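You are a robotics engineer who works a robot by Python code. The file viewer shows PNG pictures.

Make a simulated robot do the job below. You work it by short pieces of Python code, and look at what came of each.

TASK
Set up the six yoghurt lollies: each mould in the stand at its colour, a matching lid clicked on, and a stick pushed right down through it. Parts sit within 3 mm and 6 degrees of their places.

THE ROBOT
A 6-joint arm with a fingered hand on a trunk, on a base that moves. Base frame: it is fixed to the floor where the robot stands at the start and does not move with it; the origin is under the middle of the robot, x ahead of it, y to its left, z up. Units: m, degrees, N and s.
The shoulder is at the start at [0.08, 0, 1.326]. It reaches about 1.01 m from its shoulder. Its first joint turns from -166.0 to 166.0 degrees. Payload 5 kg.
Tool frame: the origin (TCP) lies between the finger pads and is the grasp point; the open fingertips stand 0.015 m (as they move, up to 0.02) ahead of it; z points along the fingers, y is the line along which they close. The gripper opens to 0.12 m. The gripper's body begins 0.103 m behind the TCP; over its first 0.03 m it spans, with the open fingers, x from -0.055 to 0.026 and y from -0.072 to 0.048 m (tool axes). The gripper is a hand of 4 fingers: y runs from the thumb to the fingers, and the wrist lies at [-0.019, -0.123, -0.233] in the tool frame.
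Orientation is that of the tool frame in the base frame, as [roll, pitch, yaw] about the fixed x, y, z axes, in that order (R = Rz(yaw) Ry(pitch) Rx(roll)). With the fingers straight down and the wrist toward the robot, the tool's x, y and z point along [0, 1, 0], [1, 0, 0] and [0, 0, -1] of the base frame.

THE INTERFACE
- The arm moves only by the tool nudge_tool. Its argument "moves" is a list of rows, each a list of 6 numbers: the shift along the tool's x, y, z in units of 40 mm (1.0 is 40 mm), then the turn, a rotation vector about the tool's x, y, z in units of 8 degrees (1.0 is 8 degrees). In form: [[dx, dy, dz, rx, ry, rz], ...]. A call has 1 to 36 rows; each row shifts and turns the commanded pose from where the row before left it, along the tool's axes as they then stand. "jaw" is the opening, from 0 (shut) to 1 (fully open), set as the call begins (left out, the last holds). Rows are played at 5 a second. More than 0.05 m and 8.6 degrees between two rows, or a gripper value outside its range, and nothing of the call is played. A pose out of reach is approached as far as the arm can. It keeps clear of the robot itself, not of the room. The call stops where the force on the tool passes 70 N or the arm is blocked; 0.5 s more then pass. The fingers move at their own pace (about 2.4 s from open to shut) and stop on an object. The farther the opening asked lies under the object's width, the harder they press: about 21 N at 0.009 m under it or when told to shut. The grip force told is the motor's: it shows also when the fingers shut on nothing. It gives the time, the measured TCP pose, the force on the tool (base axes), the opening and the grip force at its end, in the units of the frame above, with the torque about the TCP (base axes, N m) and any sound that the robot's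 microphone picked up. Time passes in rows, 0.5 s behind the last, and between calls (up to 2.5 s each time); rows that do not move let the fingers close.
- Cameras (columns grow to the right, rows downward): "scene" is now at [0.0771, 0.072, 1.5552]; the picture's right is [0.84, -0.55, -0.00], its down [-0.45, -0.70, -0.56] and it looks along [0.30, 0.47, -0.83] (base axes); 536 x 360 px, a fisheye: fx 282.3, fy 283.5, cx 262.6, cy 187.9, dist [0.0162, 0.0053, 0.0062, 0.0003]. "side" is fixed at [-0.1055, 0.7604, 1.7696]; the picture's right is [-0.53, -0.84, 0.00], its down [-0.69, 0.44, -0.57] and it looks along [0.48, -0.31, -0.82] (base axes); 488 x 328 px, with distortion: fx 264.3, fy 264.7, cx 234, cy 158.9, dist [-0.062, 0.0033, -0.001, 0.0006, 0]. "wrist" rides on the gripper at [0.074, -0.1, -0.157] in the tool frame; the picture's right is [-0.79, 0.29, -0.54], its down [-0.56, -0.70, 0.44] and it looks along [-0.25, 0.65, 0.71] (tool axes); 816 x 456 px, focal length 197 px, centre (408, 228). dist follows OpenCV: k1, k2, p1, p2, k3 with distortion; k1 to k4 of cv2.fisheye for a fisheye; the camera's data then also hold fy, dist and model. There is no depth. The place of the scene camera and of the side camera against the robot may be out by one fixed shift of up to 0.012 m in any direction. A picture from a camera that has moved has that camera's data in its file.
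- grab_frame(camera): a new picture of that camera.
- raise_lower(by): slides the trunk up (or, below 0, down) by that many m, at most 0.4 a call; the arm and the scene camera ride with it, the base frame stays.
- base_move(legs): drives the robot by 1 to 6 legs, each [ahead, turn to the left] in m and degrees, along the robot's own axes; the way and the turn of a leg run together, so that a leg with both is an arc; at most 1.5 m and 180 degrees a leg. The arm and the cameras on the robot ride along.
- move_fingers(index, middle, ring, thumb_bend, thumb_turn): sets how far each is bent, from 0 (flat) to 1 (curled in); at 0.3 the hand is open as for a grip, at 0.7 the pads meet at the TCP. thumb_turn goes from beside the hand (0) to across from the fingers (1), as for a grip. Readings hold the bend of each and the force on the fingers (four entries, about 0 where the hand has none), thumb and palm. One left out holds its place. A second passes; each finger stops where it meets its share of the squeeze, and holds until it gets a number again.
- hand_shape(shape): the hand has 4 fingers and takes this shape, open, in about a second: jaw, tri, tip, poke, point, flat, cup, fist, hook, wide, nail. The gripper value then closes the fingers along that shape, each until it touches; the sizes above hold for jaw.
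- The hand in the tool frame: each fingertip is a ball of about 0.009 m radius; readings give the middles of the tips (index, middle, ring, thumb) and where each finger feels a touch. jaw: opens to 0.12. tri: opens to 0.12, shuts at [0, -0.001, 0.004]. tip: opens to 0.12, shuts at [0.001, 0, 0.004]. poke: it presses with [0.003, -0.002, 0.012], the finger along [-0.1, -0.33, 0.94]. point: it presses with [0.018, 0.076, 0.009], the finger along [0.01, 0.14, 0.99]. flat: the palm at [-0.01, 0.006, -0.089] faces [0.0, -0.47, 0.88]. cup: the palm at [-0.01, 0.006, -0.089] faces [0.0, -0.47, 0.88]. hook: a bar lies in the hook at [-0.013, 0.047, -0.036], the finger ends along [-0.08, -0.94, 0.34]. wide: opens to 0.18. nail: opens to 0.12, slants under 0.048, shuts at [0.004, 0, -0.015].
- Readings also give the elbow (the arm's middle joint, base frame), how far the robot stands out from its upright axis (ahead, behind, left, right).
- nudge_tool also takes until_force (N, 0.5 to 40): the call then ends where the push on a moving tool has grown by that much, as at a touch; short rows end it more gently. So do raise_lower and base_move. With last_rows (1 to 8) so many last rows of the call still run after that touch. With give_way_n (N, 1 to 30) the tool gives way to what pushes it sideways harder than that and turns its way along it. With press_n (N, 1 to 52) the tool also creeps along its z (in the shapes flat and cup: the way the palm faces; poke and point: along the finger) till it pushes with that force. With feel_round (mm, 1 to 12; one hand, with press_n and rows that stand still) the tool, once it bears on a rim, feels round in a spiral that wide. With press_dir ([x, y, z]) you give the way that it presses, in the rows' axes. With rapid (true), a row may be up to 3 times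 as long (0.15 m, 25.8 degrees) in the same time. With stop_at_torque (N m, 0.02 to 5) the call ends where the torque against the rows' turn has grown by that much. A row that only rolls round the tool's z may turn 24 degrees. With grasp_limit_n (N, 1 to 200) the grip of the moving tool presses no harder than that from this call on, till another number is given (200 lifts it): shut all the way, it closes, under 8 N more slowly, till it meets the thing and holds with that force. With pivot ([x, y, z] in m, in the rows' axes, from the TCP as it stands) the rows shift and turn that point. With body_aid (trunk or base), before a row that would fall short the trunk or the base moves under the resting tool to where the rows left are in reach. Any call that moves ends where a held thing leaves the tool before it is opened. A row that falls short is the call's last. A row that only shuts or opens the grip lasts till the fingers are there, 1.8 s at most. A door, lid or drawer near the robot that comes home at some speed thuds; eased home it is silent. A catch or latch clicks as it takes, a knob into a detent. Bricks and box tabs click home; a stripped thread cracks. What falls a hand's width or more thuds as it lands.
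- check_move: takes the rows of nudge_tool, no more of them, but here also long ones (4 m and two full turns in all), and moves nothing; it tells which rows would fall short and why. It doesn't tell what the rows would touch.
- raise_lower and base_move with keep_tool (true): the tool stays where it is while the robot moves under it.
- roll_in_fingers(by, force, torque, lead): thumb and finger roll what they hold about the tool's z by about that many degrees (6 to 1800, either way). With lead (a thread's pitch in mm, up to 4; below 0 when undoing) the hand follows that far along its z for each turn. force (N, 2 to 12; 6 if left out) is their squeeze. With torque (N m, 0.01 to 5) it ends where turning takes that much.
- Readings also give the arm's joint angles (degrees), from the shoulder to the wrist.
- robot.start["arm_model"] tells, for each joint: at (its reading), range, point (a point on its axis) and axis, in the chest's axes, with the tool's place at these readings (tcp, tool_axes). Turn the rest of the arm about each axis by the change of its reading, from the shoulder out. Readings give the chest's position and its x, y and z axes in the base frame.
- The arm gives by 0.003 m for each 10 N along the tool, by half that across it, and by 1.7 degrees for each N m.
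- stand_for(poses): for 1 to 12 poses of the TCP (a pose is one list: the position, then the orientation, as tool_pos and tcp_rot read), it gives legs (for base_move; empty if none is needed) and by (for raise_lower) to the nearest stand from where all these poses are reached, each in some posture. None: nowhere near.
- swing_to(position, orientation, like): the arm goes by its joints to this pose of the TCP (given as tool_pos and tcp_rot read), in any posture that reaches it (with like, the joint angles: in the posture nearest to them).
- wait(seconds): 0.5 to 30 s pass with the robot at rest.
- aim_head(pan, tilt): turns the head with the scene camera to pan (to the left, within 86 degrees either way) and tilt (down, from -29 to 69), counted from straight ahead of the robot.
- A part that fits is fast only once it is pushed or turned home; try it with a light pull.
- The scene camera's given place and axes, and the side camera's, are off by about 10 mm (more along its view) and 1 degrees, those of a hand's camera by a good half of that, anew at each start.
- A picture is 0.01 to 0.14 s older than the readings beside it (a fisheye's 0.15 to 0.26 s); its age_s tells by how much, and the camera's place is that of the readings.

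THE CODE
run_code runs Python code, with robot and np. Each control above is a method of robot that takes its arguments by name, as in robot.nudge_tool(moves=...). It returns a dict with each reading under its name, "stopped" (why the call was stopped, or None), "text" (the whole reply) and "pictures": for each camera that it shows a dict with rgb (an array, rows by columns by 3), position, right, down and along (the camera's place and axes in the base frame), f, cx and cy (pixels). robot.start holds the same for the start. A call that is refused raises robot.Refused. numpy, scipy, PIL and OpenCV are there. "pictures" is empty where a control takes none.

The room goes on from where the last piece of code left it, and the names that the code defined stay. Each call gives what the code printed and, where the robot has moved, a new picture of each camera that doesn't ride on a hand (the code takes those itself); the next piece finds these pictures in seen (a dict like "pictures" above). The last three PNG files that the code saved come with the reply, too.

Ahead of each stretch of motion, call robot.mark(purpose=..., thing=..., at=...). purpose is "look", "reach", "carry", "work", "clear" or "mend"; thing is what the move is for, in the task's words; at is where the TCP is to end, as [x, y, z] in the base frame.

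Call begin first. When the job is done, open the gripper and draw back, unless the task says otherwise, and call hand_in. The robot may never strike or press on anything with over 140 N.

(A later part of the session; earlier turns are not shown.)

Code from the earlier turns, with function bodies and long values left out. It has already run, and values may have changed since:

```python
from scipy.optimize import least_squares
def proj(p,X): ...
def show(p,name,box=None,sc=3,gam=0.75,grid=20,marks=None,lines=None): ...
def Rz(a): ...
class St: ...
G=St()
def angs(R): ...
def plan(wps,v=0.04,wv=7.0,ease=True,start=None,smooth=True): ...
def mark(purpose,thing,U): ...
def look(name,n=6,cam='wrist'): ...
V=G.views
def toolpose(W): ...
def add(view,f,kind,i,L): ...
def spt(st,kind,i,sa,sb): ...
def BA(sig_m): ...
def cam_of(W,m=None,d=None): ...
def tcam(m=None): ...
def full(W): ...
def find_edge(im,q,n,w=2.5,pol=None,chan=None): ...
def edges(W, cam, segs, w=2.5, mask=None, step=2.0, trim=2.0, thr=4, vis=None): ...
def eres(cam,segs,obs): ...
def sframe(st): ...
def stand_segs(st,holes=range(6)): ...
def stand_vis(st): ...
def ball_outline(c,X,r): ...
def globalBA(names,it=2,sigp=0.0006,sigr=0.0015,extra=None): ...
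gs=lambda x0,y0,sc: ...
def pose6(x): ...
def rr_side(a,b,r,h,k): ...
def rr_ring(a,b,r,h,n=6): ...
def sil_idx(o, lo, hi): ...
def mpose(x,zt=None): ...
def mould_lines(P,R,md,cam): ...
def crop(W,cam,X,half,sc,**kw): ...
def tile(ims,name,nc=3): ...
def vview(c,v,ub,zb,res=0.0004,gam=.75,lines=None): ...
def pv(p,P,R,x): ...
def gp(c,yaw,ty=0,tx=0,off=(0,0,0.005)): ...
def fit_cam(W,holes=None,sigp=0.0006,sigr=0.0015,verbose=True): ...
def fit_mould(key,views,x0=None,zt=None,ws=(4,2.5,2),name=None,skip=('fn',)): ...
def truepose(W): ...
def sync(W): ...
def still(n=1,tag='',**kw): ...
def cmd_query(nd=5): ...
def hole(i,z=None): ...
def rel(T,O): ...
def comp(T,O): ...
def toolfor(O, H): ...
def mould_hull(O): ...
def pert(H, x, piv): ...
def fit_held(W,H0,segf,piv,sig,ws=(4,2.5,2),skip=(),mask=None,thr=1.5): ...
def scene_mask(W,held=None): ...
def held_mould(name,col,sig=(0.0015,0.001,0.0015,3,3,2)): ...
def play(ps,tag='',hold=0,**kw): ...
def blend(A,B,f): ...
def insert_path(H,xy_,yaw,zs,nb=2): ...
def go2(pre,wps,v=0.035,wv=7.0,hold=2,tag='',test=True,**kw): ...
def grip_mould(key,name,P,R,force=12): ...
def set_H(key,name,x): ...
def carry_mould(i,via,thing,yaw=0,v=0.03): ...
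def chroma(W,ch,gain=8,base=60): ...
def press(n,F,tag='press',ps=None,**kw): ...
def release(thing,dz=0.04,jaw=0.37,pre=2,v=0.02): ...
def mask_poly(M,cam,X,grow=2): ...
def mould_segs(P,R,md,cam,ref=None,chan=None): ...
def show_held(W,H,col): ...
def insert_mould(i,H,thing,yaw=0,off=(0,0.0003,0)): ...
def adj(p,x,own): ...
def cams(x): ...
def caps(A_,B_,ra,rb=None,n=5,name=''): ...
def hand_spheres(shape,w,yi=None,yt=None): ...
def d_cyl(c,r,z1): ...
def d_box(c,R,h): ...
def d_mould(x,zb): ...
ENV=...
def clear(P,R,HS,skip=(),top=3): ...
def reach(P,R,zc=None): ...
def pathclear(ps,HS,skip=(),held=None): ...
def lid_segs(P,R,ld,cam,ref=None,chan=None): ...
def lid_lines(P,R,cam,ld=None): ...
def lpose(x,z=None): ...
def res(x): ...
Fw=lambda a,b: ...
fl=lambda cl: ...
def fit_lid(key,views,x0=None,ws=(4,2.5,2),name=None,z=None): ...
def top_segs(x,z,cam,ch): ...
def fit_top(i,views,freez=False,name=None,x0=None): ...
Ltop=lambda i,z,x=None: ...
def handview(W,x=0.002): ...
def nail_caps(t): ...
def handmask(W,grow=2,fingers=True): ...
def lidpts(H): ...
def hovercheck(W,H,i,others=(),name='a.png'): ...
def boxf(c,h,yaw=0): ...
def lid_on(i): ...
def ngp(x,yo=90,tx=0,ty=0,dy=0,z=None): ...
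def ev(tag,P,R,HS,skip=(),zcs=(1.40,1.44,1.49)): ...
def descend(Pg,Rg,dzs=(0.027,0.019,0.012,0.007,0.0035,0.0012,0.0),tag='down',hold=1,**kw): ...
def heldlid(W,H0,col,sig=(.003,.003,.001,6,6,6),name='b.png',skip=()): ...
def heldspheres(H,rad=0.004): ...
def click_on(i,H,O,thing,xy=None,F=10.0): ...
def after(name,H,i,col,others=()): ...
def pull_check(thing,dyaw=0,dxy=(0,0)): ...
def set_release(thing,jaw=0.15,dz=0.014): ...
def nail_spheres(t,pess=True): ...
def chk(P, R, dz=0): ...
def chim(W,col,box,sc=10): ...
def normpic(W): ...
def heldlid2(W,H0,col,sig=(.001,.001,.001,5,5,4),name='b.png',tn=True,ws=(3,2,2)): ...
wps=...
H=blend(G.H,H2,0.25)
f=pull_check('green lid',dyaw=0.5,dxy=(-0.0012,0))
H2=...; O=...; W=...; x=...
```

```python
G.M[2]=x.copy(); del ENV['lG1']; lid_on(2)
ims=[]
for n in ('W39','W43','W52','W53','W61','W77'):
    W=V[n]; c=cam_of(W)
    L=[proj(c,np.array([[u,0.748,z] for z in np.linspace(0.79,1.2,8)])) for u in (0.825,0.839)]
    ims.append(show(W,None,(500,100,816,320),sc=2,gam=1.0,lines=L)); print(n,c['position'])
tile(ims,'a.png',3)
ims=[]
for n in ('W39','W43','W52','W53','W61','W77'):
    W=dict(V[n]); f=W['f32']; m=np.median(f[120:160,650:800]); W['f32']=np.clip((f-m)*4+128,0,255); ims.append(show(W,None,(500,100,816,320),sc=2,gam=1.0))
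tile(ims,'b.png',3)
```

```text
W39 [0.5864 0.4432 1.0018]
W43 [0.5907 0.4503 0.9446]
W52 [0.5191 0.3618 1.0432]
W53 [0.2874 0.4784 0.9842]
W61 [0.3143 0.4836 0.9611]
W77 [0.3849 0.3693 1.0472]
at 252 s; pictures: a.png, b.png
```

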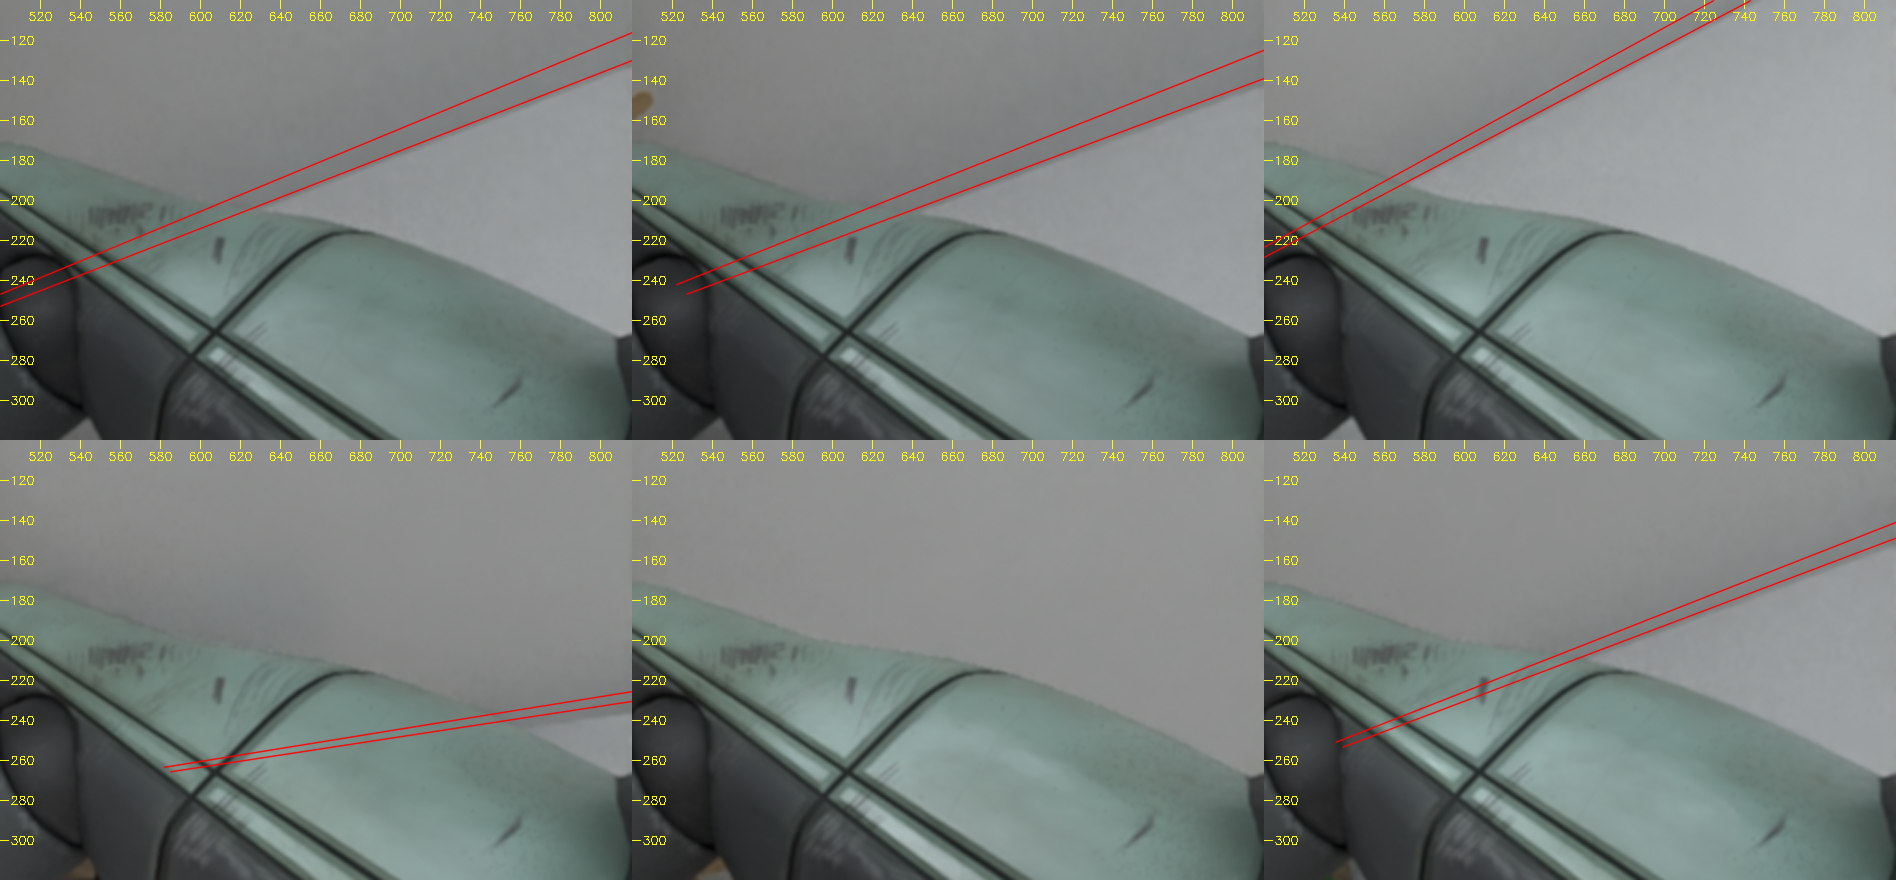

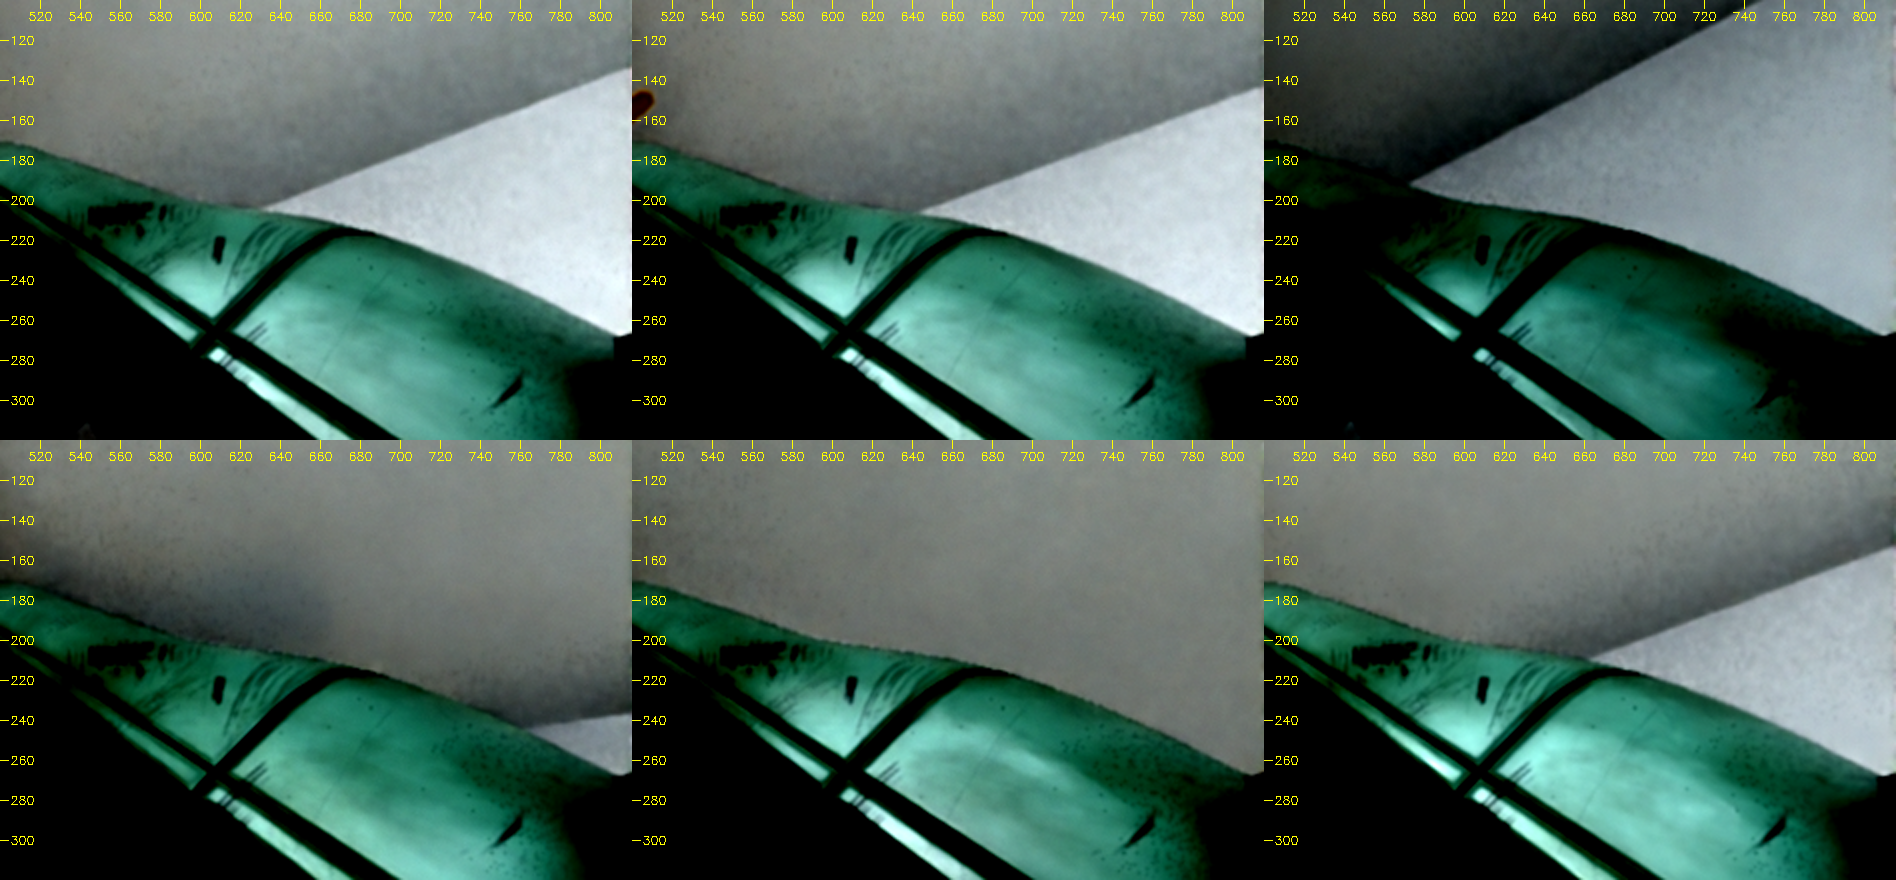

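```python
obs=[]
for n in [k for k in V if k[0]=='W']:
    W=V[n]; c=cam_of(W); M=handmask(W,4)
    pts=[]
    for z in np.linspace(0.85,1.25,25):
        X=np.array([[0.836,0.741,z],[0.836,0.741,z+0.01]])
        if ((X-c['position'])@c['along']).min()<0.05: continue
        a,b=proj(c,X)
        if not(15<a[0]<800 and 15<a[1]<440) or M[int(a[1]),int(a[0])]: continue
        t=(b-a)/np.linalg.norm(b-a); nn=np.array([-t[1],t[0]]); nn*=np.sign(nn@(proj(c,X[0]+[0.005,-0.005,0])[0]-a))
        e,st_=find_edge(W['f32'],a,nn,10,1,None)
        if e is not None and st_>2 and not M[int(e[1]),int(e[0])]: pts.append(e)
    if len(pts)>=3:
        d=np.array([c['along']+(p[0]-c['cx'])/c['f']*c['right']+(p[1]-c['cy'])/c['f']*c['down'] for p in pts]); az=np.degrees(np.arctan2(d[:,1],d[:,0]))
        if np.std(az)<0.4: obs.append((n,c['position'][:2],np.median(az),np.std(az),len(az)))
f=lambda x:np.array([np.degrees(np.arctan2(x[1]-o[1][1],x[0]-o[1][0]))-o[2] for o in obs])
o=least_squares(f,[0.836,0.741],loss='soft_l1',f_scale=0.15,x_scale=1e-3); print(o.x,len(obs))
for ob,e in zip(obs,o.fun): print(ob[0],np.round(ob[1],3),round(ob[2],2),round(ob[3],2),ob[4],round(e,2))
```

```text
[0.8348 0.7392] 53
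W1 [0.512 0.262] 55.86 0.05 22 0.03
W2 [0.488 0.397] 44.66 0.04 9 -0.01
W3 [0.475 0.403] 43.13 0.03 7 -0.02
W4 [0.561 0.489] 42.44 0.03 8 -0.08
W5 [0.564 0.485] 43.18 0.02 8 0.02
W6 [0.564 0.488] 42.88 0.02 8 -0.05
W7 [0.581 0.334] 57.93 0.03 13 -0.04
W8 [0.584 0.338] 58.02 0.03 15 -0.04
W9 [0.634 0.539] 44.96 0.05 9 0.03
W10 [0.607 0.543] 40.49 0.03 8 0.21
W11 [0.647 0.361] 63.6 0.04 14 -0.0
W12 [0.646 0.359] 63.63 0.04 15 0.0
W13 [0.645 0.358] 63.52 0.03 14 0.04
W16 [0.512 0.361] 49.52 0.02 11 -0.0
W17 [0.513 0.36 ] 49.68 0.02 12 0.04
W20 [0.444 0.363] 43.87 0.02 8 0.01
W21 [0.448 0.36 ] 44.38 0.03 7 0.07
W30 [0.432 0.348] 44.2 0.01 3 -0.04
W31 [0.424 0.354] 43.07 0.01 4 0.02
W32 [0.58  0.451] 48.53 0.02 7 -0.04
W33 [0.579 0.452] 48.31 0.02 6 0.06
W34 [0.579 0.457] 47.87 0.02 6 -0.06
W35 [0.579 0.457] 47.88 0.02 6 -0.03
W36 [0.579 0.457] 47.86 0.03 6 0.03
W37 [0.579 0.459] 47.59 0.02 6 0.04
W38 [0.586 0.443] 50.01 0.02 6 -0.01
W39 [0.586 0.443] 50.02 0.02 6 -0.02
W40 [0.585 0.443] 49.76 0.02 6 0.05
W41 [0.59  0.444] 50.35 0.02 6 0.01
W42 [0.59  0.443] 50.56 0.02 6 -0.09
W43 [0.591 0.45 ] 49.79 0.02 5 0.03
W44 [0.589 0.448] 49.89 0.02 6 -0.02
W45 [0.589 0.448] 49.91 0.01 6 -0.06
W46 [0.589 0.447] 49.76 0.02 6 0.12
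W47 [0.519 0.364] 49.86 0.02 12 0.01
W48 [0.518 0.362] 50.07 0.04 13 -0.03
W49 [0.518 0.362] 50.08 0.04 12 -0.07
W50 [0.518 0.362] 50.03 0.03 12 -0.03
W51 [0.519 0.361] 50.13 0.04 13 0.01
W52 [0.519 0.362] 50.08 0.03 12 0.01
W58 [0.442 0.379] 42.57 0.02 10 -0.0
W59 [0.442 0.379] 42.47 0.03 11 0.04
W60 [0.443 0.377] 42.79 0.02 10 -0.02
W64 [0.313 0.362] 35.93 0.02 3 -0.03
W65 [0.314 0.362] 35.94 0.03 3 -0.05
W66 [0.326 0.369] 36.1 0.02 3 -0.01
W67 [0.327 0.369] 36.07 0.02 3 0.04
W68 [0.324 0.363] 36.44 0.02 6 -0.03
W69 [0.324 0.37 ] 35.87 0.02 8 0.01
W70 [0.326 0.368] 36.1 0.01 8 -0.02
W75 [0.382 0.372] 39.06 0.01 7 -0.04
W76 [0.385 0.37 ] 39.39 0.02 7 -0.01
W77 [0.385 0.369] 39.44 0.03 6 -0.0
at 252 s; pictures: none, as the robot has not moved
```

```python
ENV['wallR']=lambda X:0.8348-X[:,0]
ENV['wallB']=lambda X:np.where(X[:,0]>0.0,0.7392-X[:,1],1.0)
HS=nail_spheres(np.array([[0.0042,0.018,-0.0147],[-0.0107,-0.005,-0.056],[-0.0328,-0.0092,-0.0648],[0.003,-0.019,-0.0169]]))
Pg,Rg=ngp(G.L['G2'],90,6.5,-1.5,0.001); print(Pg,clear(Pg,Rg,HS,('lG2',),4))
mark('reach','green lid',Pg)
wps=[(np.array([0.53,0.475,0.903]),blend(G.cmd,(Pg,Rg),0.25)[1]),(np.array([0.70,0.532,0.888]),blend(G.cmd,(Pg,Rg),0.85)[1]),(Pg+[-0.008,0.006,0.052],Rg),(Pg+[-0.001,0.004,0.03],Rg)]
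ps,_=plan(wps,0.035); print(pathclear(ps,HS,skip=('lG2',)))
go2(0,wps,v=0.035,hold=2,tag='reach G2'); print(G.r['fingertips'])
W=look('W78',n=10); print((toolpose(W)[0]-G.cmd[0])*1000)
x=fit_lid('G2',['W78'],name='a.png'); show(W,'b.png',sc=2)
```

```text
[0.758  0.5301 0.7925] [(np.float64(4.5), 'standtop', 'thumb'), (np.float64(10.0), 'standbase', 'thumb'), (np.float64(10.4), 'm6', 'thumb'), (np.float64(13.4), 'wallR', 'palm')]
[(12.8, 'standtop', 'thumb', 12), (14.4, 'wallR', 'palm', 12), (14.9, 'col2', 'thumb', 0), (17.1, 'lid2', 'index', 0), (21.3, 'm6', 'thumb', 12)]
reach G2 t 254.7 P [0.7559 0.5339 0.8216] ang [81.4 -1.4  6.5] F [-1.1 -0.4  0.3] T [ 0.01 -0.01 -0.06] w 0.0183 gf 0.0 q [9.3, 22.9, 0.0, 76.9, 18.1, -75.2, -39.9] zc 1.4093 stop None
    mean force [0.6, 0.57, 0.01]
    joints allow a turn about the tool's z of [130.0, -60.0]
    rows 15 meas-cmd mm [-1.  -0.1 -0.9] deg [ 0.01  0.1  -0.05] cmd-last [0. 0. 0.]
[[0.0043, 0.019, -0.0144], [-0.0116, -0.0044, -0.055], [-0.0328, -0.0081, -0.0669], [0.0028, -0.0195, -0.0161]]
[-0.5653  0.6234 -0.8705]
lid G2 [ 0.7573  0.5299 -7.6799] n 68 med 0.35 px
at 255 s; pictures: scene, side, a.png, b.png
```

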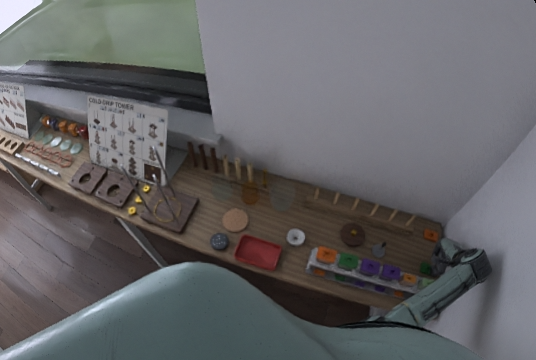

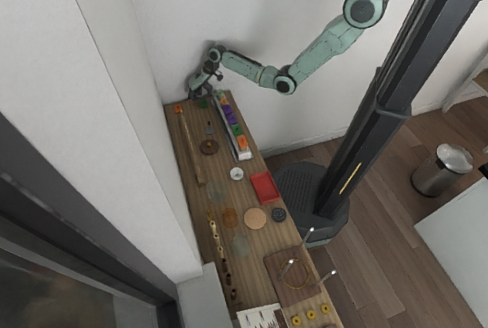

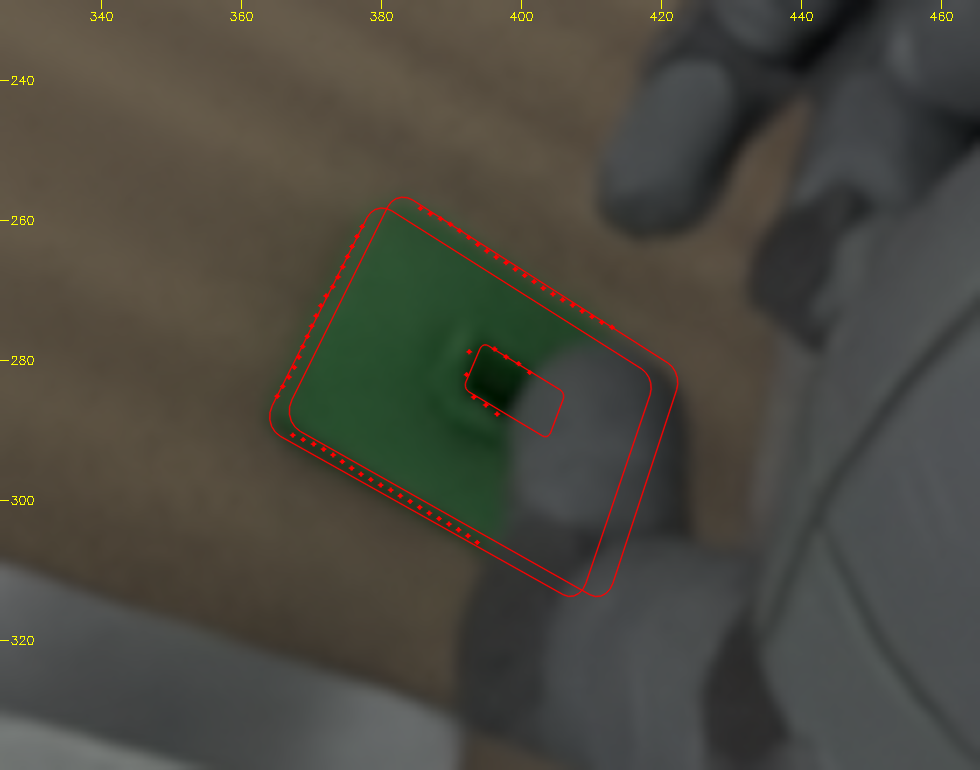

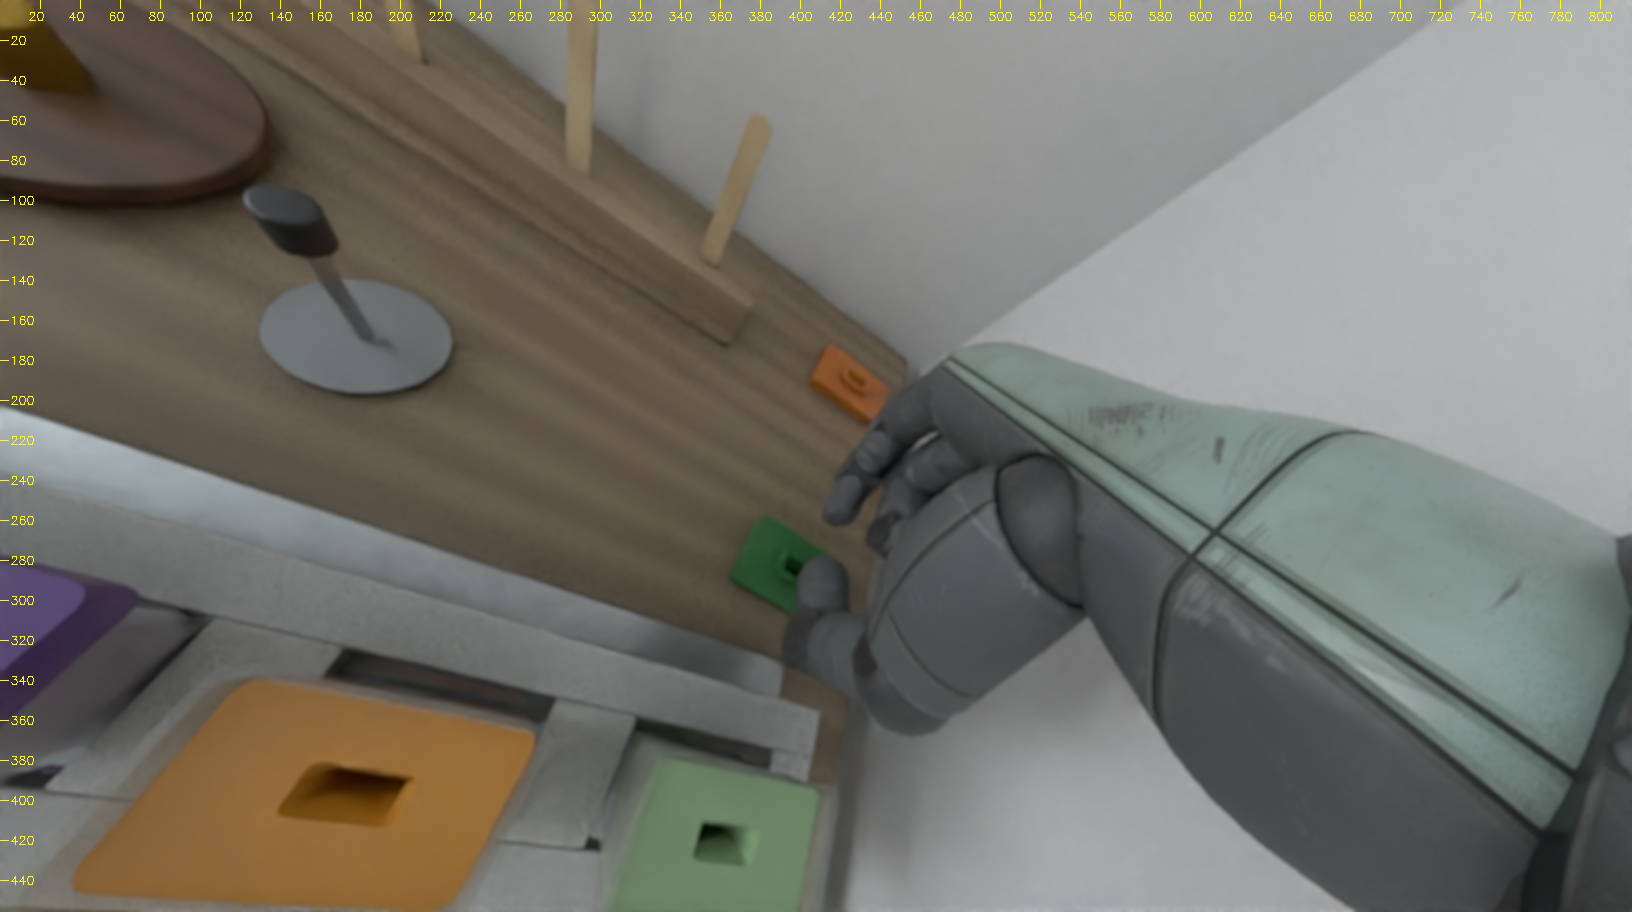

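```python
x6=fit_top(6,['W78'],name='w.png'); x5=fit_top(5,['W78'])
G.L['G2']=np.array([0.757,0.5294,-8.0])
Pg,Rg=ngp(G.L['G2'],90,5.5,-1.0,0.0005); print(clear(Pg,Rg,HS,('lG2',),4))
r=descend(Pg,Rg,dzs=(0.025,0.018,0.011,0.0065,0.003,0.001,0.0))
W=look('W79',n=10); x=fit_lid('G2',['W79'],name='a.png'); print(rel(toolpose(W),lpose(x))[0])
```

```text
mould 6 top [ 0.7233  0.4463 -0.0452  0.8715] off mm [-0.8 -0.3] dz 0.0 n 58 med 0.10
mould 5 top [ 0.655   0.4468 -0.4147  0.8715] off mm [-1.  -0.5] dz -0.0 n 148 med 0.13
[(np.float64(3.5), 'standtop', 'thumb'), (np.float64(9.0), 'm6', 'thumb'), (np.float64(9.3), 'standbase', 'thumb'), (np.float64(12.9), 'wallR', 'palm')]
down t 256.3 P [0.7592 0.53   0.7932] ang [81.9 -0.9  5.7] F [-1.2  0.4  1.5] T [ 0.02  0.03 -0.01] w 0.0185 gf 0.0 q [10.3, 22.6, 0.0, 72.4, 20.2, -70.7, -43.0] zc 1.4093 stop None
    touch [[0.0088, 0.0158, -0.0064], None, None, None]
    joints allow a turn about the tool's z of [130.0, -50.0]
    rows 8 meas-cmd mm [ 0.9 -0.2  0.6] deg [-0.18  0.13 -0.1 ] cmd-last [0. 0. 0.]
    [[0.0042, 0.0174, -0.015], [-0.0104, -0.0042, -0.0544], [-0.0328, -0.0081, -0.0669], [0.0028, -0.0195, -0.0161]] [1.3, 0.0, 0.0, 0.0, 0.0, 0.1]
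lid G2 [ 0.7584  0.5289 -9.8079] n 68 med 0.23 px
[ 0.0006 -0.002  -0.0045]
at 256 s; pictures: scene, side, w.png, a.png
```

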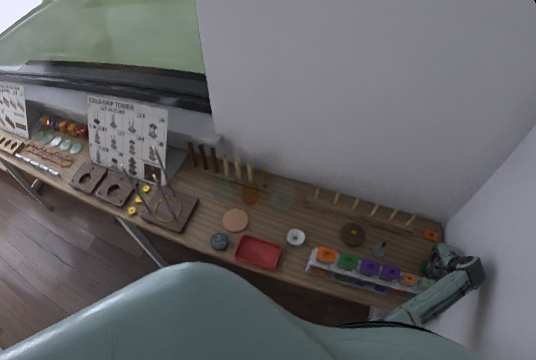

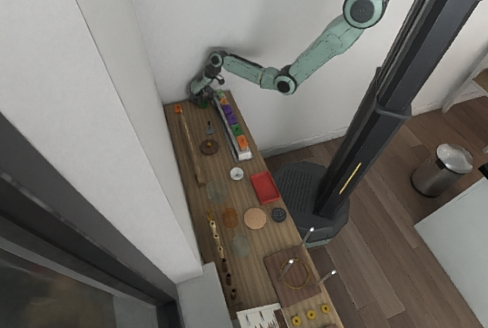

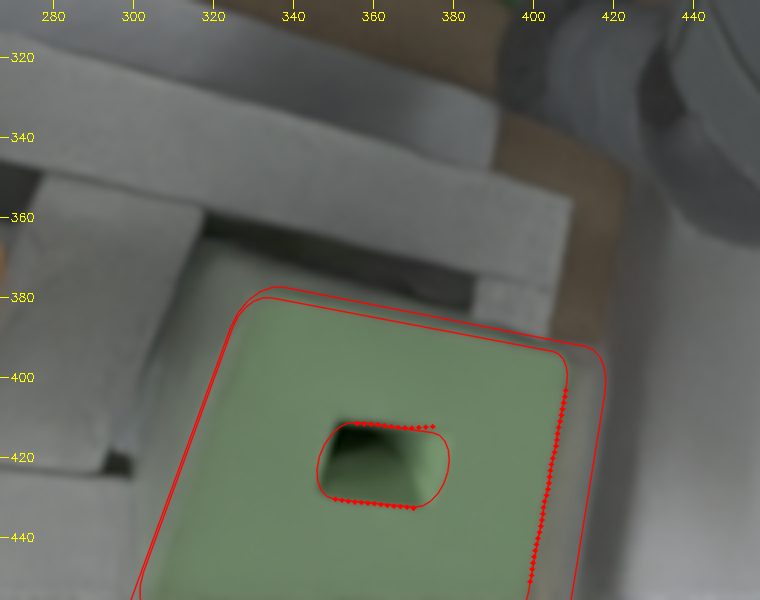

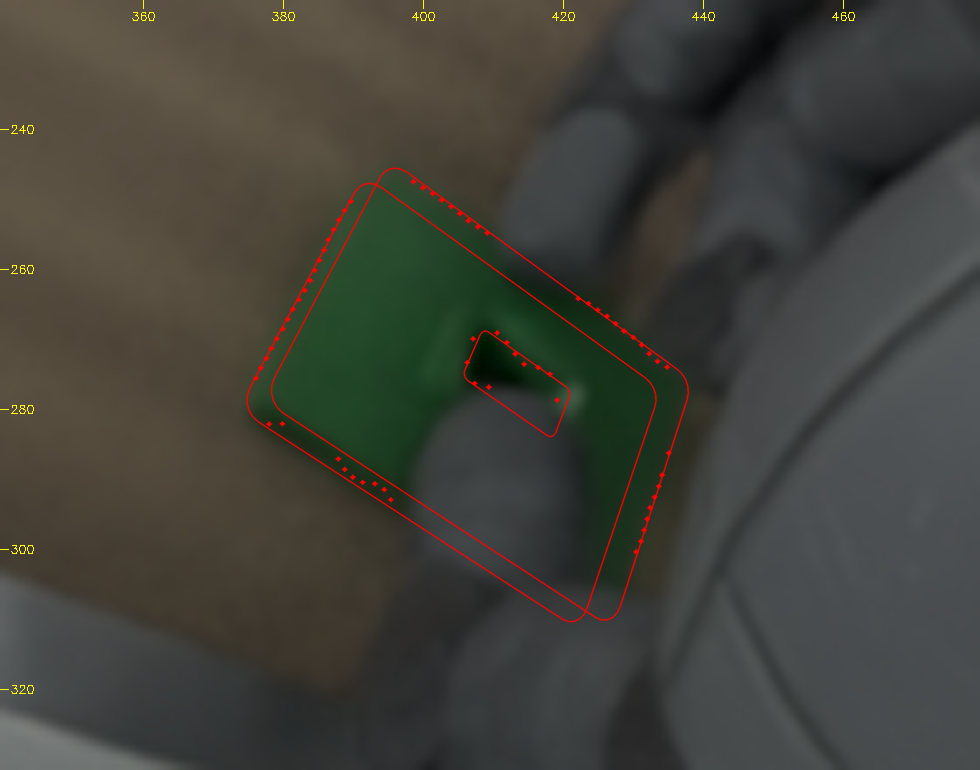

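```python
G.M[6]=x6[:3].copy(); G.M[5]=(G.M[5]+x5[:3])/2
P,R=G.cmd
r=play([(P+[0,0,-0.0008],R),(P+[0,0,-0.0012],R)],'shut',hold=4,jaw=0.0,grasp_limit_n=6.5); print(r['fingertips'],r['finger forces'])
P,R=G.cmd
mark('carry','green lid',(hole(6)[0]+0.001,hole(6)[1]+0.002,0.876))
r=play([(P+[-dv*0.3,dv,dz],R) for dv,dz in ((0,0.003),(0.001,0.008),(0.003,0.015))],'lift',hold=1); print(r['fingertips'],r['finger forces'])
W=look('W80',n=12); t=r['touch']; yc=0.5*(t[0][1]+t[3][1])
H0=pert((np.array([0.0007,yc,-0.0042]),np.diag([-1.,1,-1])),np.array([0,0,0,0,-2,0]),(0,0,0))
H=heldlid2(W,H0,'G',sig=(.001,.0006,.0007,5,5,4)); Hb=heldlid(W,H0,'G',sig=(.001,.0006,.0007,5,5,4),name='a.png')
```

```text
shut t 258.3 P [0.7608 0.5306 0.7939] ang [81.8 -0.9  5.6] F [ 0.2 -1.   4.6] T [ 0.03  0.01 -0.01] w 0.0072 gf 6.3 q [10.3, 22.7, 0.0, 72.1, 20.2, -70.4, -43.1] zc 1.4093 stop None
    mean force [0.31, -0.5, 4.6]
    touch [[0.004, 0.0072, -0.0067], None, None, [-0.0012, -0.0118, -0.0076]]
    joints allow a turn about the tool's z of [130.0, -50.0]
    rows 6 meas-cmd mm [2.5 0.4 2.5] deg [-0.08  0.11 -0.2 ] cmd-last [0. 0. 0.]
[[0.0062, 0.0093, -0.0153], [-0.01, -0.0048, -0.0647], [-0.0334, -0.008, -0.0738], [0.0034, -0.0174, -0.0163]] [7.1, 0.0, 0.1, 0.0, 6.3, 0.1]
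lift t 259.4 P [0.7563 0.5339 0.8074] ang [81.9 -0.8  5.7] F [ 0.7  0.3 -0.6] T [-0.01 -0.02 -0.03] w 0.0066 gf 6.6 q [9.8, 22.7, 0.0, 74.2, 19.7, -72.4, -41.8] zc 1.4093 stop None
    touch [[0.0004, 0.0039, -0.008], None, None, [-0.0018, -0.0111, -0.0072]]
    joints allow a turn about the tool's z of [130.0, -60.0]
    rows 4 meas-cmd mm [-1.1  0.8  1. ] deg [-0.17  0.23 -0.1 ] cmd-last [0. 0. 0.]
[[0.006, 0.0103, -0.0143], [-0.0111, -0.0031, -0.0688], [-0.0334, -0.005, -0.0775], [0.0034, -0.0174, -0.0163]] [4.9, 0.1, 0.1, 0.0, 4.9, 0.1]
H [ 0.0007 -0.0034 -0.0037] d [-0.   0.2  0.5] [-0.8  1.9 -1.4] world [0.7551 0.5312 0.8111] [-4.9 -0.5 -6.8] med 0.21
held d mm [0.1 0.1 0.1] deg [-2.2  0.4 -1. ] sd [0.2 0.3 0.6] [0.9 1.5 0.8] n 56 med 0.12
H [ 0.0008 -0.0035 -0.0041] world [0.7549 0.5312 0.8115] [-3.7 -2.2 -7.1]
at 259 s; pictures: scene, side, b.png, a.png
```

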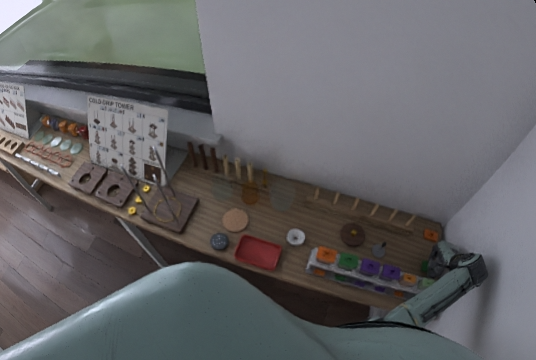

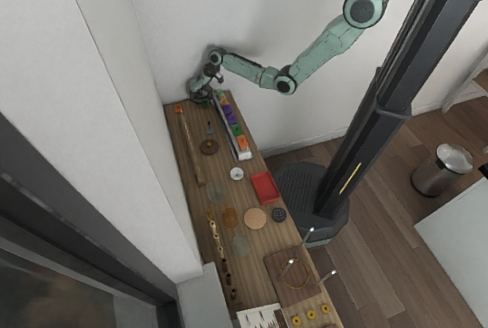

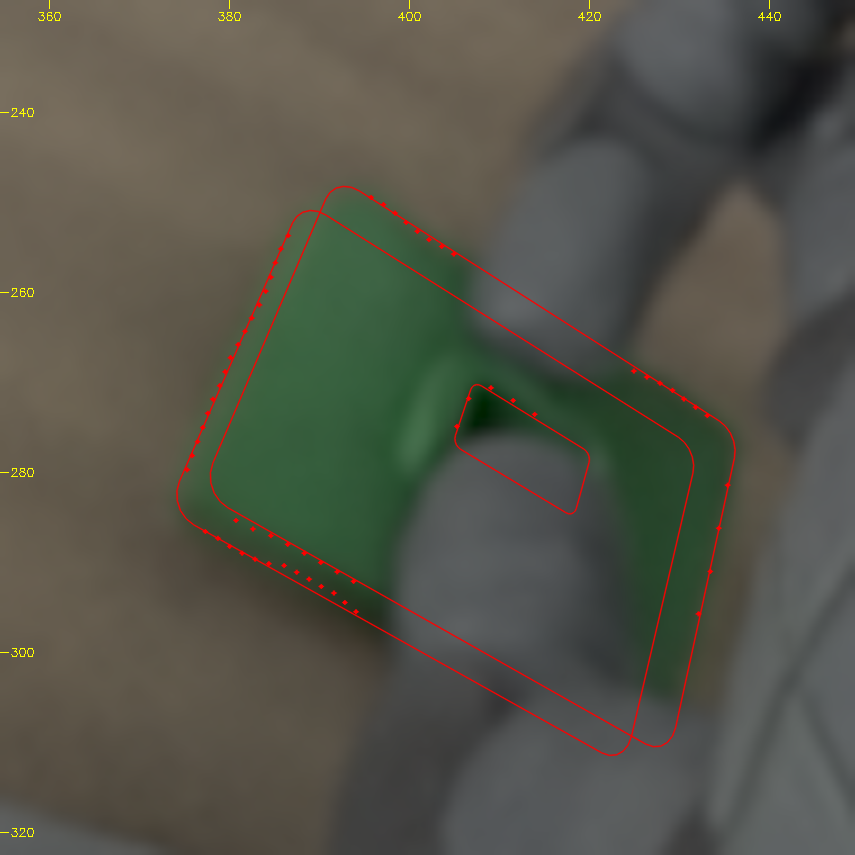

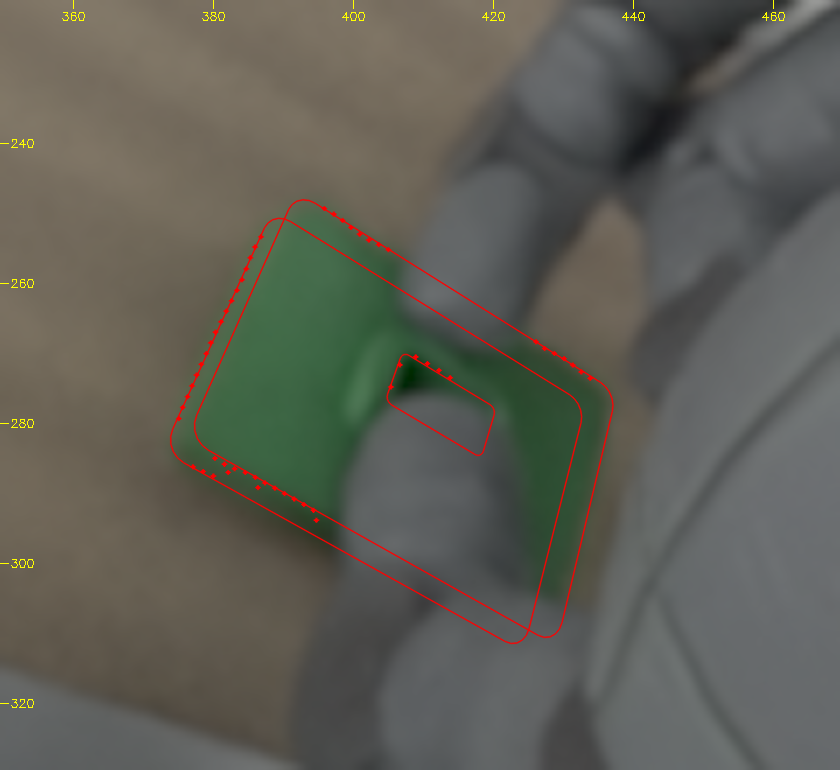

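```python
H=blend(H,Hb,0.4); G.H=H; P,R=G.cmd; m=G.M[6]
T=toolfor((np.array([m[0],m[1],0.894]),Rz(-0.4)),H); print(T[0],angs(T[1]),chk(T[0]-[0,0,0.022],T[1]))
wps=[(P+[-0.006,0.002,0.048],R),(np.array([0.738,0.51,0.898]),blend(G.cmd,T,0.5)[1]),(T[0]+[0.001,0.010,0.011],T[1]),T]
ps,_=plan(wps,0.02); HS2=nail_spheres(G.r['fingertips']); print(pathclear(ps,HS2,skip=('lG2',))); print(pathclear(ps,heldspheres(H),skip=('lG2',)))
go2(0,wps,v=0.02,hold=2,tag='carry'); print(G.r['fingertips'],G.r['finger forces'])
W=look('W81',n=10); H2=heldlid(W,H,'G',sig=(.0007,.0006,.0007,3,3,3),skip=('tn',))
O=hovercheck(W,H2,6,(5,))
```

```text
[0.7241 0.4496 0.89  ] [88.3732  0.6941  1.3886] ok
[(11.3, 'standtop', 'thumb', 0), (14.3, 'wallR', 'palm', 0), (16.4, 'm6', 'thumb', 0), (30.3, 'standbase', 'thumb', 0), (38.8, 'm5', 'index', 10)]
[(9.1, 'm6', 'lid', 10), (18.8, 'm5', 'lid', 10), (26.4, 'standbase', 'lid', 0), (36.4, 'standtop', 'lid', 0), (48.4, 'wallR', 'lid', 0)]
carry t 262.1 P [0.724  0.4493 0.8891] ang [88.4  0.6  1.4] F [-0.1 -0.   0.1] T [-0.01 -0.03  0.02] w 0.0065 gf 7.1 q [18.1, 13.6, 0.0, 100.4, 28.7, -91.5, -47.7] zc 1.4093 stop None
    mean force [0.04, -0.4, -0.35]
    touch [[0.0008, 0.0027, -0.0072], None, None, [-0.0014, -0.0107, -0.0066]]
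    joints allow a turn about the tool's z of [130.0, -50.0]
    rows 13 meas-cmd mm [-0.1 -0.3 -0.9] deg [-0.01 -0.09  0.03] cmd-last [0. 0. 0.]
[[0.006, 0.0103, -0.0143], [-0.0111, -0.0031, -0.0688], [-0.0334, -0.005, -0.0775], [0.0034, -0.0174, -0.0163]] [4.7, 0.0, 0.0, 0.1, 4.8, 0.1]
held d mm [ 0.2  0.3 -0.2] deg [ 1.8 -2.  -0.2] sd [0.2 0.4 0.6] [1.2 1.5 0.9] n 51 med 0.18
H [ 0.0009 -0.0031 -0.0041] world [0.7237 0.4467 0.893 ] [-1.8 -2.1 -0.1]
cam fit n 137 rms 0.24 d [ 0.1  0.2  0.4  0.  -0.   1.5]
lid world [0.7237 0.4468 0.8935] rot [-1.8 -2.1 -0. ]  true-cmd mm [ 0.6  0.2 -0.7]
at 262 s; pictures: scene, side, b.png, a.png
```

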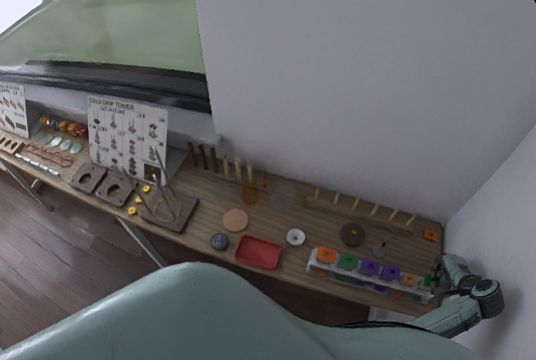

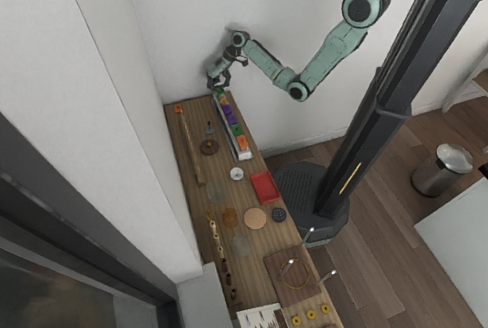

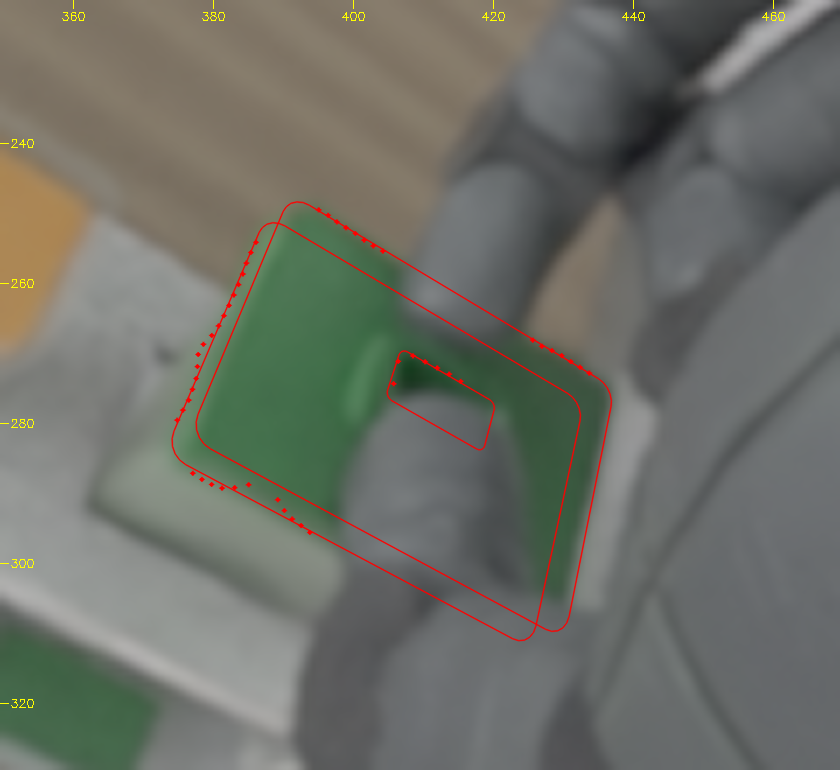

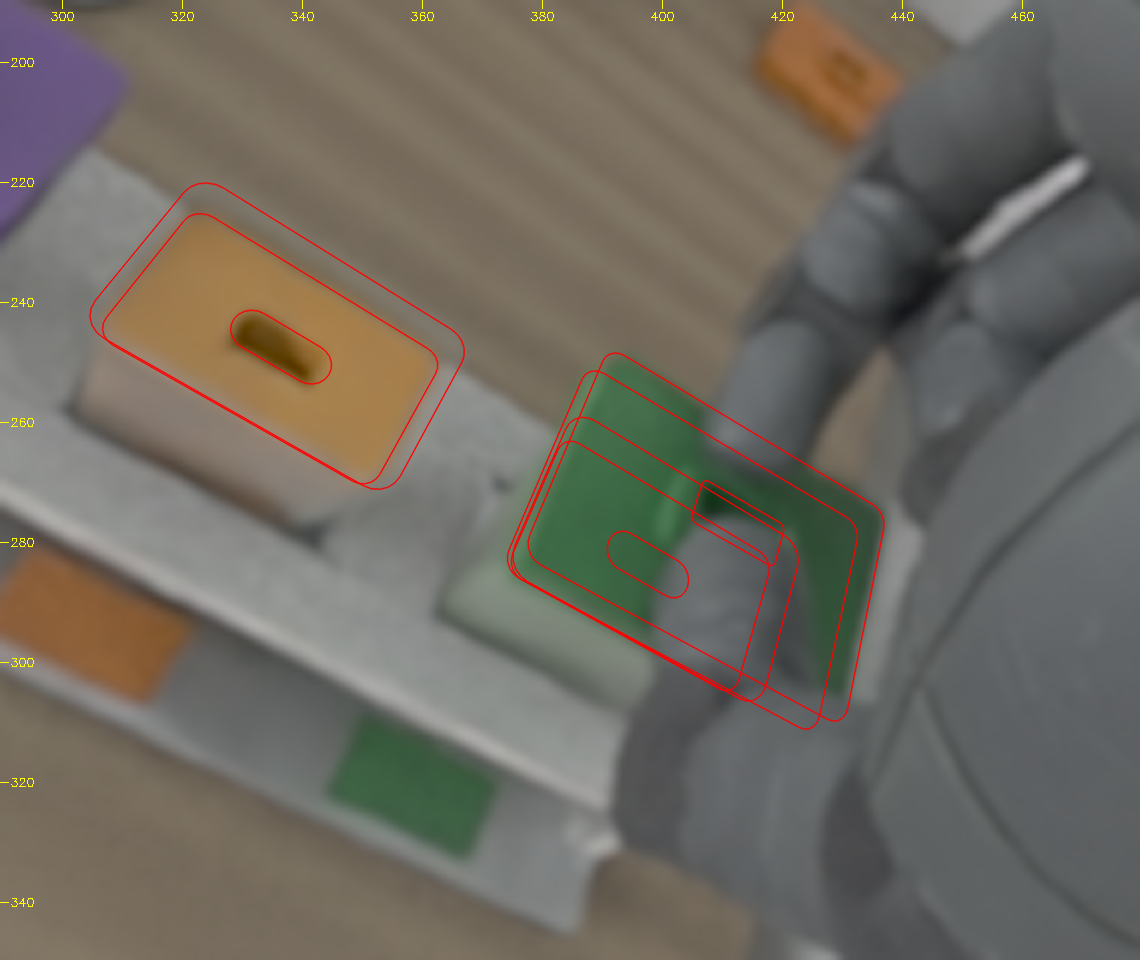

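```python
H=blend(G.H,H2,0.5); G.H=H; O=comp(truepose(W),H)
r=click_on(6,H,O,'green lid',F=9.0)
W=look('W82',n=10); H2=heldlid(W,H,'G',sig=(.0007,.0006,.001,3,3,3),skip=('tn',)); O=hovercheck(W,H2,6,(5,),name='w.png')
if 'heard' in r and abs(O[0][2]-G.lidz)<0.002:
    d=np.clip(hole(6)[:2]-O[0][:2],-0.001,0.001)*0.6
    f=pull_check('green lid',dxy=d)
    if f<-0.45:
        set_release('green lid',jaw=0.125)
        W=look('W83',n=10); scene_mask(W); fit_cam(W); x=fit_lid('G2',['W83'],x0=[0.7235,0.4465,-1],z=G.lidz,name='a.png'); print((x[:2]-hole(6)[:2])*1000)
```

```text
lower t 263.1 P [0.7237 0.4483 0.8818] ang [88.4  1.8  0.8] F [-1.  -0.7 -0.1] T [ 0.03  0.01 -0.01] w 0.0065 gf 6.4 q [18.6, 13.5, 0.0, 98.8, 29.9, -90.8, -48.2] zc 1.4093 stop None
    touch [[0.0, 0.0025, -0.0066], None, None, [-0.0023, -0.0114, -0.0073]]
    joints allow a turn about the tool's z of [130.0, -60.0]
    rows 3 meas-cmd mm [-0.1 -1.1 -0.2] deg [-0.31  0.09  0.07] cmd-last [0. 0. 0.]
press t 265.0 P [0.7246 0.4493 0.876 ] ang [88.3  1.7  0.5] F [-0.3  1.5  8. ] T [-0.05 -0.   -0.02] w 0.0085 gf 6.3 q [18.6, 13.2, 0.0, 98.2, 29.9, -89.6, -48.9] zc 1.409 stop None
    mean force [-0.27, -0.09, 6.28]
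    touch [[0.0018, 0.0043, -0.0091], None, None, [-0.0004, -0.0105, -0.0085]]
    joints allow a turn about the tool's z of [130.0, -60.0]
    heard snap
    rows 8 meas-cmd mm [0.9 0.6 3.7] deg [ 0.04 -0.02 -0.03] cmd-last [-0.1 -0.7 -9.7]
     [[0.006, 0.0103, -0.0143], [-0.0111, -0.0031, -0.0688], [-0.0334, -0.005, -0.0775], [0.0029, -0.0172, -0.0174]] [[0.0018, 0.0043, -0.0091], None, None, [-0.0004, -0.0105, -0.0085]] [7.8, 0.0, 0.0, 0.0, 8.1, 0.0]
held d mm [-0.1  0.3 -0.9] deg [ 1.1 -1.3  0.2] sd [0.3 0.5 0.9] [1.3 1.4 0.9] n 52 med 0.25
H [ 0.0007 -0.0029 -0.0049] world [0.7239 0.4469 0.8808] [-1.2 -1.4 -0.4]
cam fit n 241 rms 0.26 d [-0.5 -0.5  0.  -0.4 -0.5  2.3]
lid world [0.7234 0.4464 0.8808] rot [-1.2 -1.4 -0.3]  true-cmd mm [0.4 0.6 3.5]
pull t 266.4 P [0.7243 0.4489 0.8783] ang [88.5  1.7  0.7] F [-0.7  0.  -0.7] T [0.   0.04 0.03] w 0.0055 gf 6.6 q [18.7, 13.5, 0.0, 98.5, 30.0, -90.4, -48.5] zc 1.4087 stop None
    mean force [-0.2, -0.17, -0.98]
    touch [[0.0013, 0.0024, -0.0081], None, None, [-0.0016, -0.011, -0.0072]]
    joints allow a turn about the tool's z of [130.0, -60.0]
    rows 7 meas-cmd mm [ 0.2  0.1 -2.2] deg [-0.16 -0.01  0.17] cmd-last [0. 0. 0.]
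PULL force -0.98 [[0.0052, 0.0099, -0.0138], [-0.0111, -0.0031, -0.0688], [-0.0334, -0.005, -0.0775], [0.0024, -0.0178, -0.0159]]
set t 267.0 P [0.7247 0.4489 0.8789] ang [88.5  1.6  0.6] F [-0.5 -0.2  4.3] T [-0.05  0.04  0.02] w 0.0059 gf 6.7 q [18.7, 13.4, 0.0, 98.3, 30.0, -90.0, -48.7] zc 1.4088 stop None
    touch [[0.0012, 0.0036, -0.0073], None, None, [-0.0013, -0.0105, -0.006]]
    joints allow a turn about the tool's z of [130.0, -60.0]
    rows 2 meas-cmd mm [0.6 0.1 2.9] deg [-0.07 -0.11  0.17] cmd-last [0. 0. 0.]
release t 269.8 P [0.7241 0.4469 0.889 ] ang [88.5  1.6  0.7] F [-0.4  0.5  0.2] T [-0.03  0.02  0.  ] w 0.0151 gf 0.1 q [18.7, 13.7, 0.0, 99.9, 29.9, -91.7, -47.7] zc 1.4087 stop None
    joints allow a turn about the tool's z of [130.0, -50.0]
    rows 6 meas-cmd mm [-0.  -1.9 -1. ] deg [-0.17 -0.11  0.17] cmd-last [0. 0. 0.]
cam fit n 145 rms 0.29 d [ 0.3  0.7 -0.   0.4  0.2  0.7]
lid G2 [ 0.7251  0.4461 -0.9429] n 74 med 0.20 px
[ 0.991  -0.4596]
at 270 s; pictures: scene, side, b.png, w.png, a.png
```

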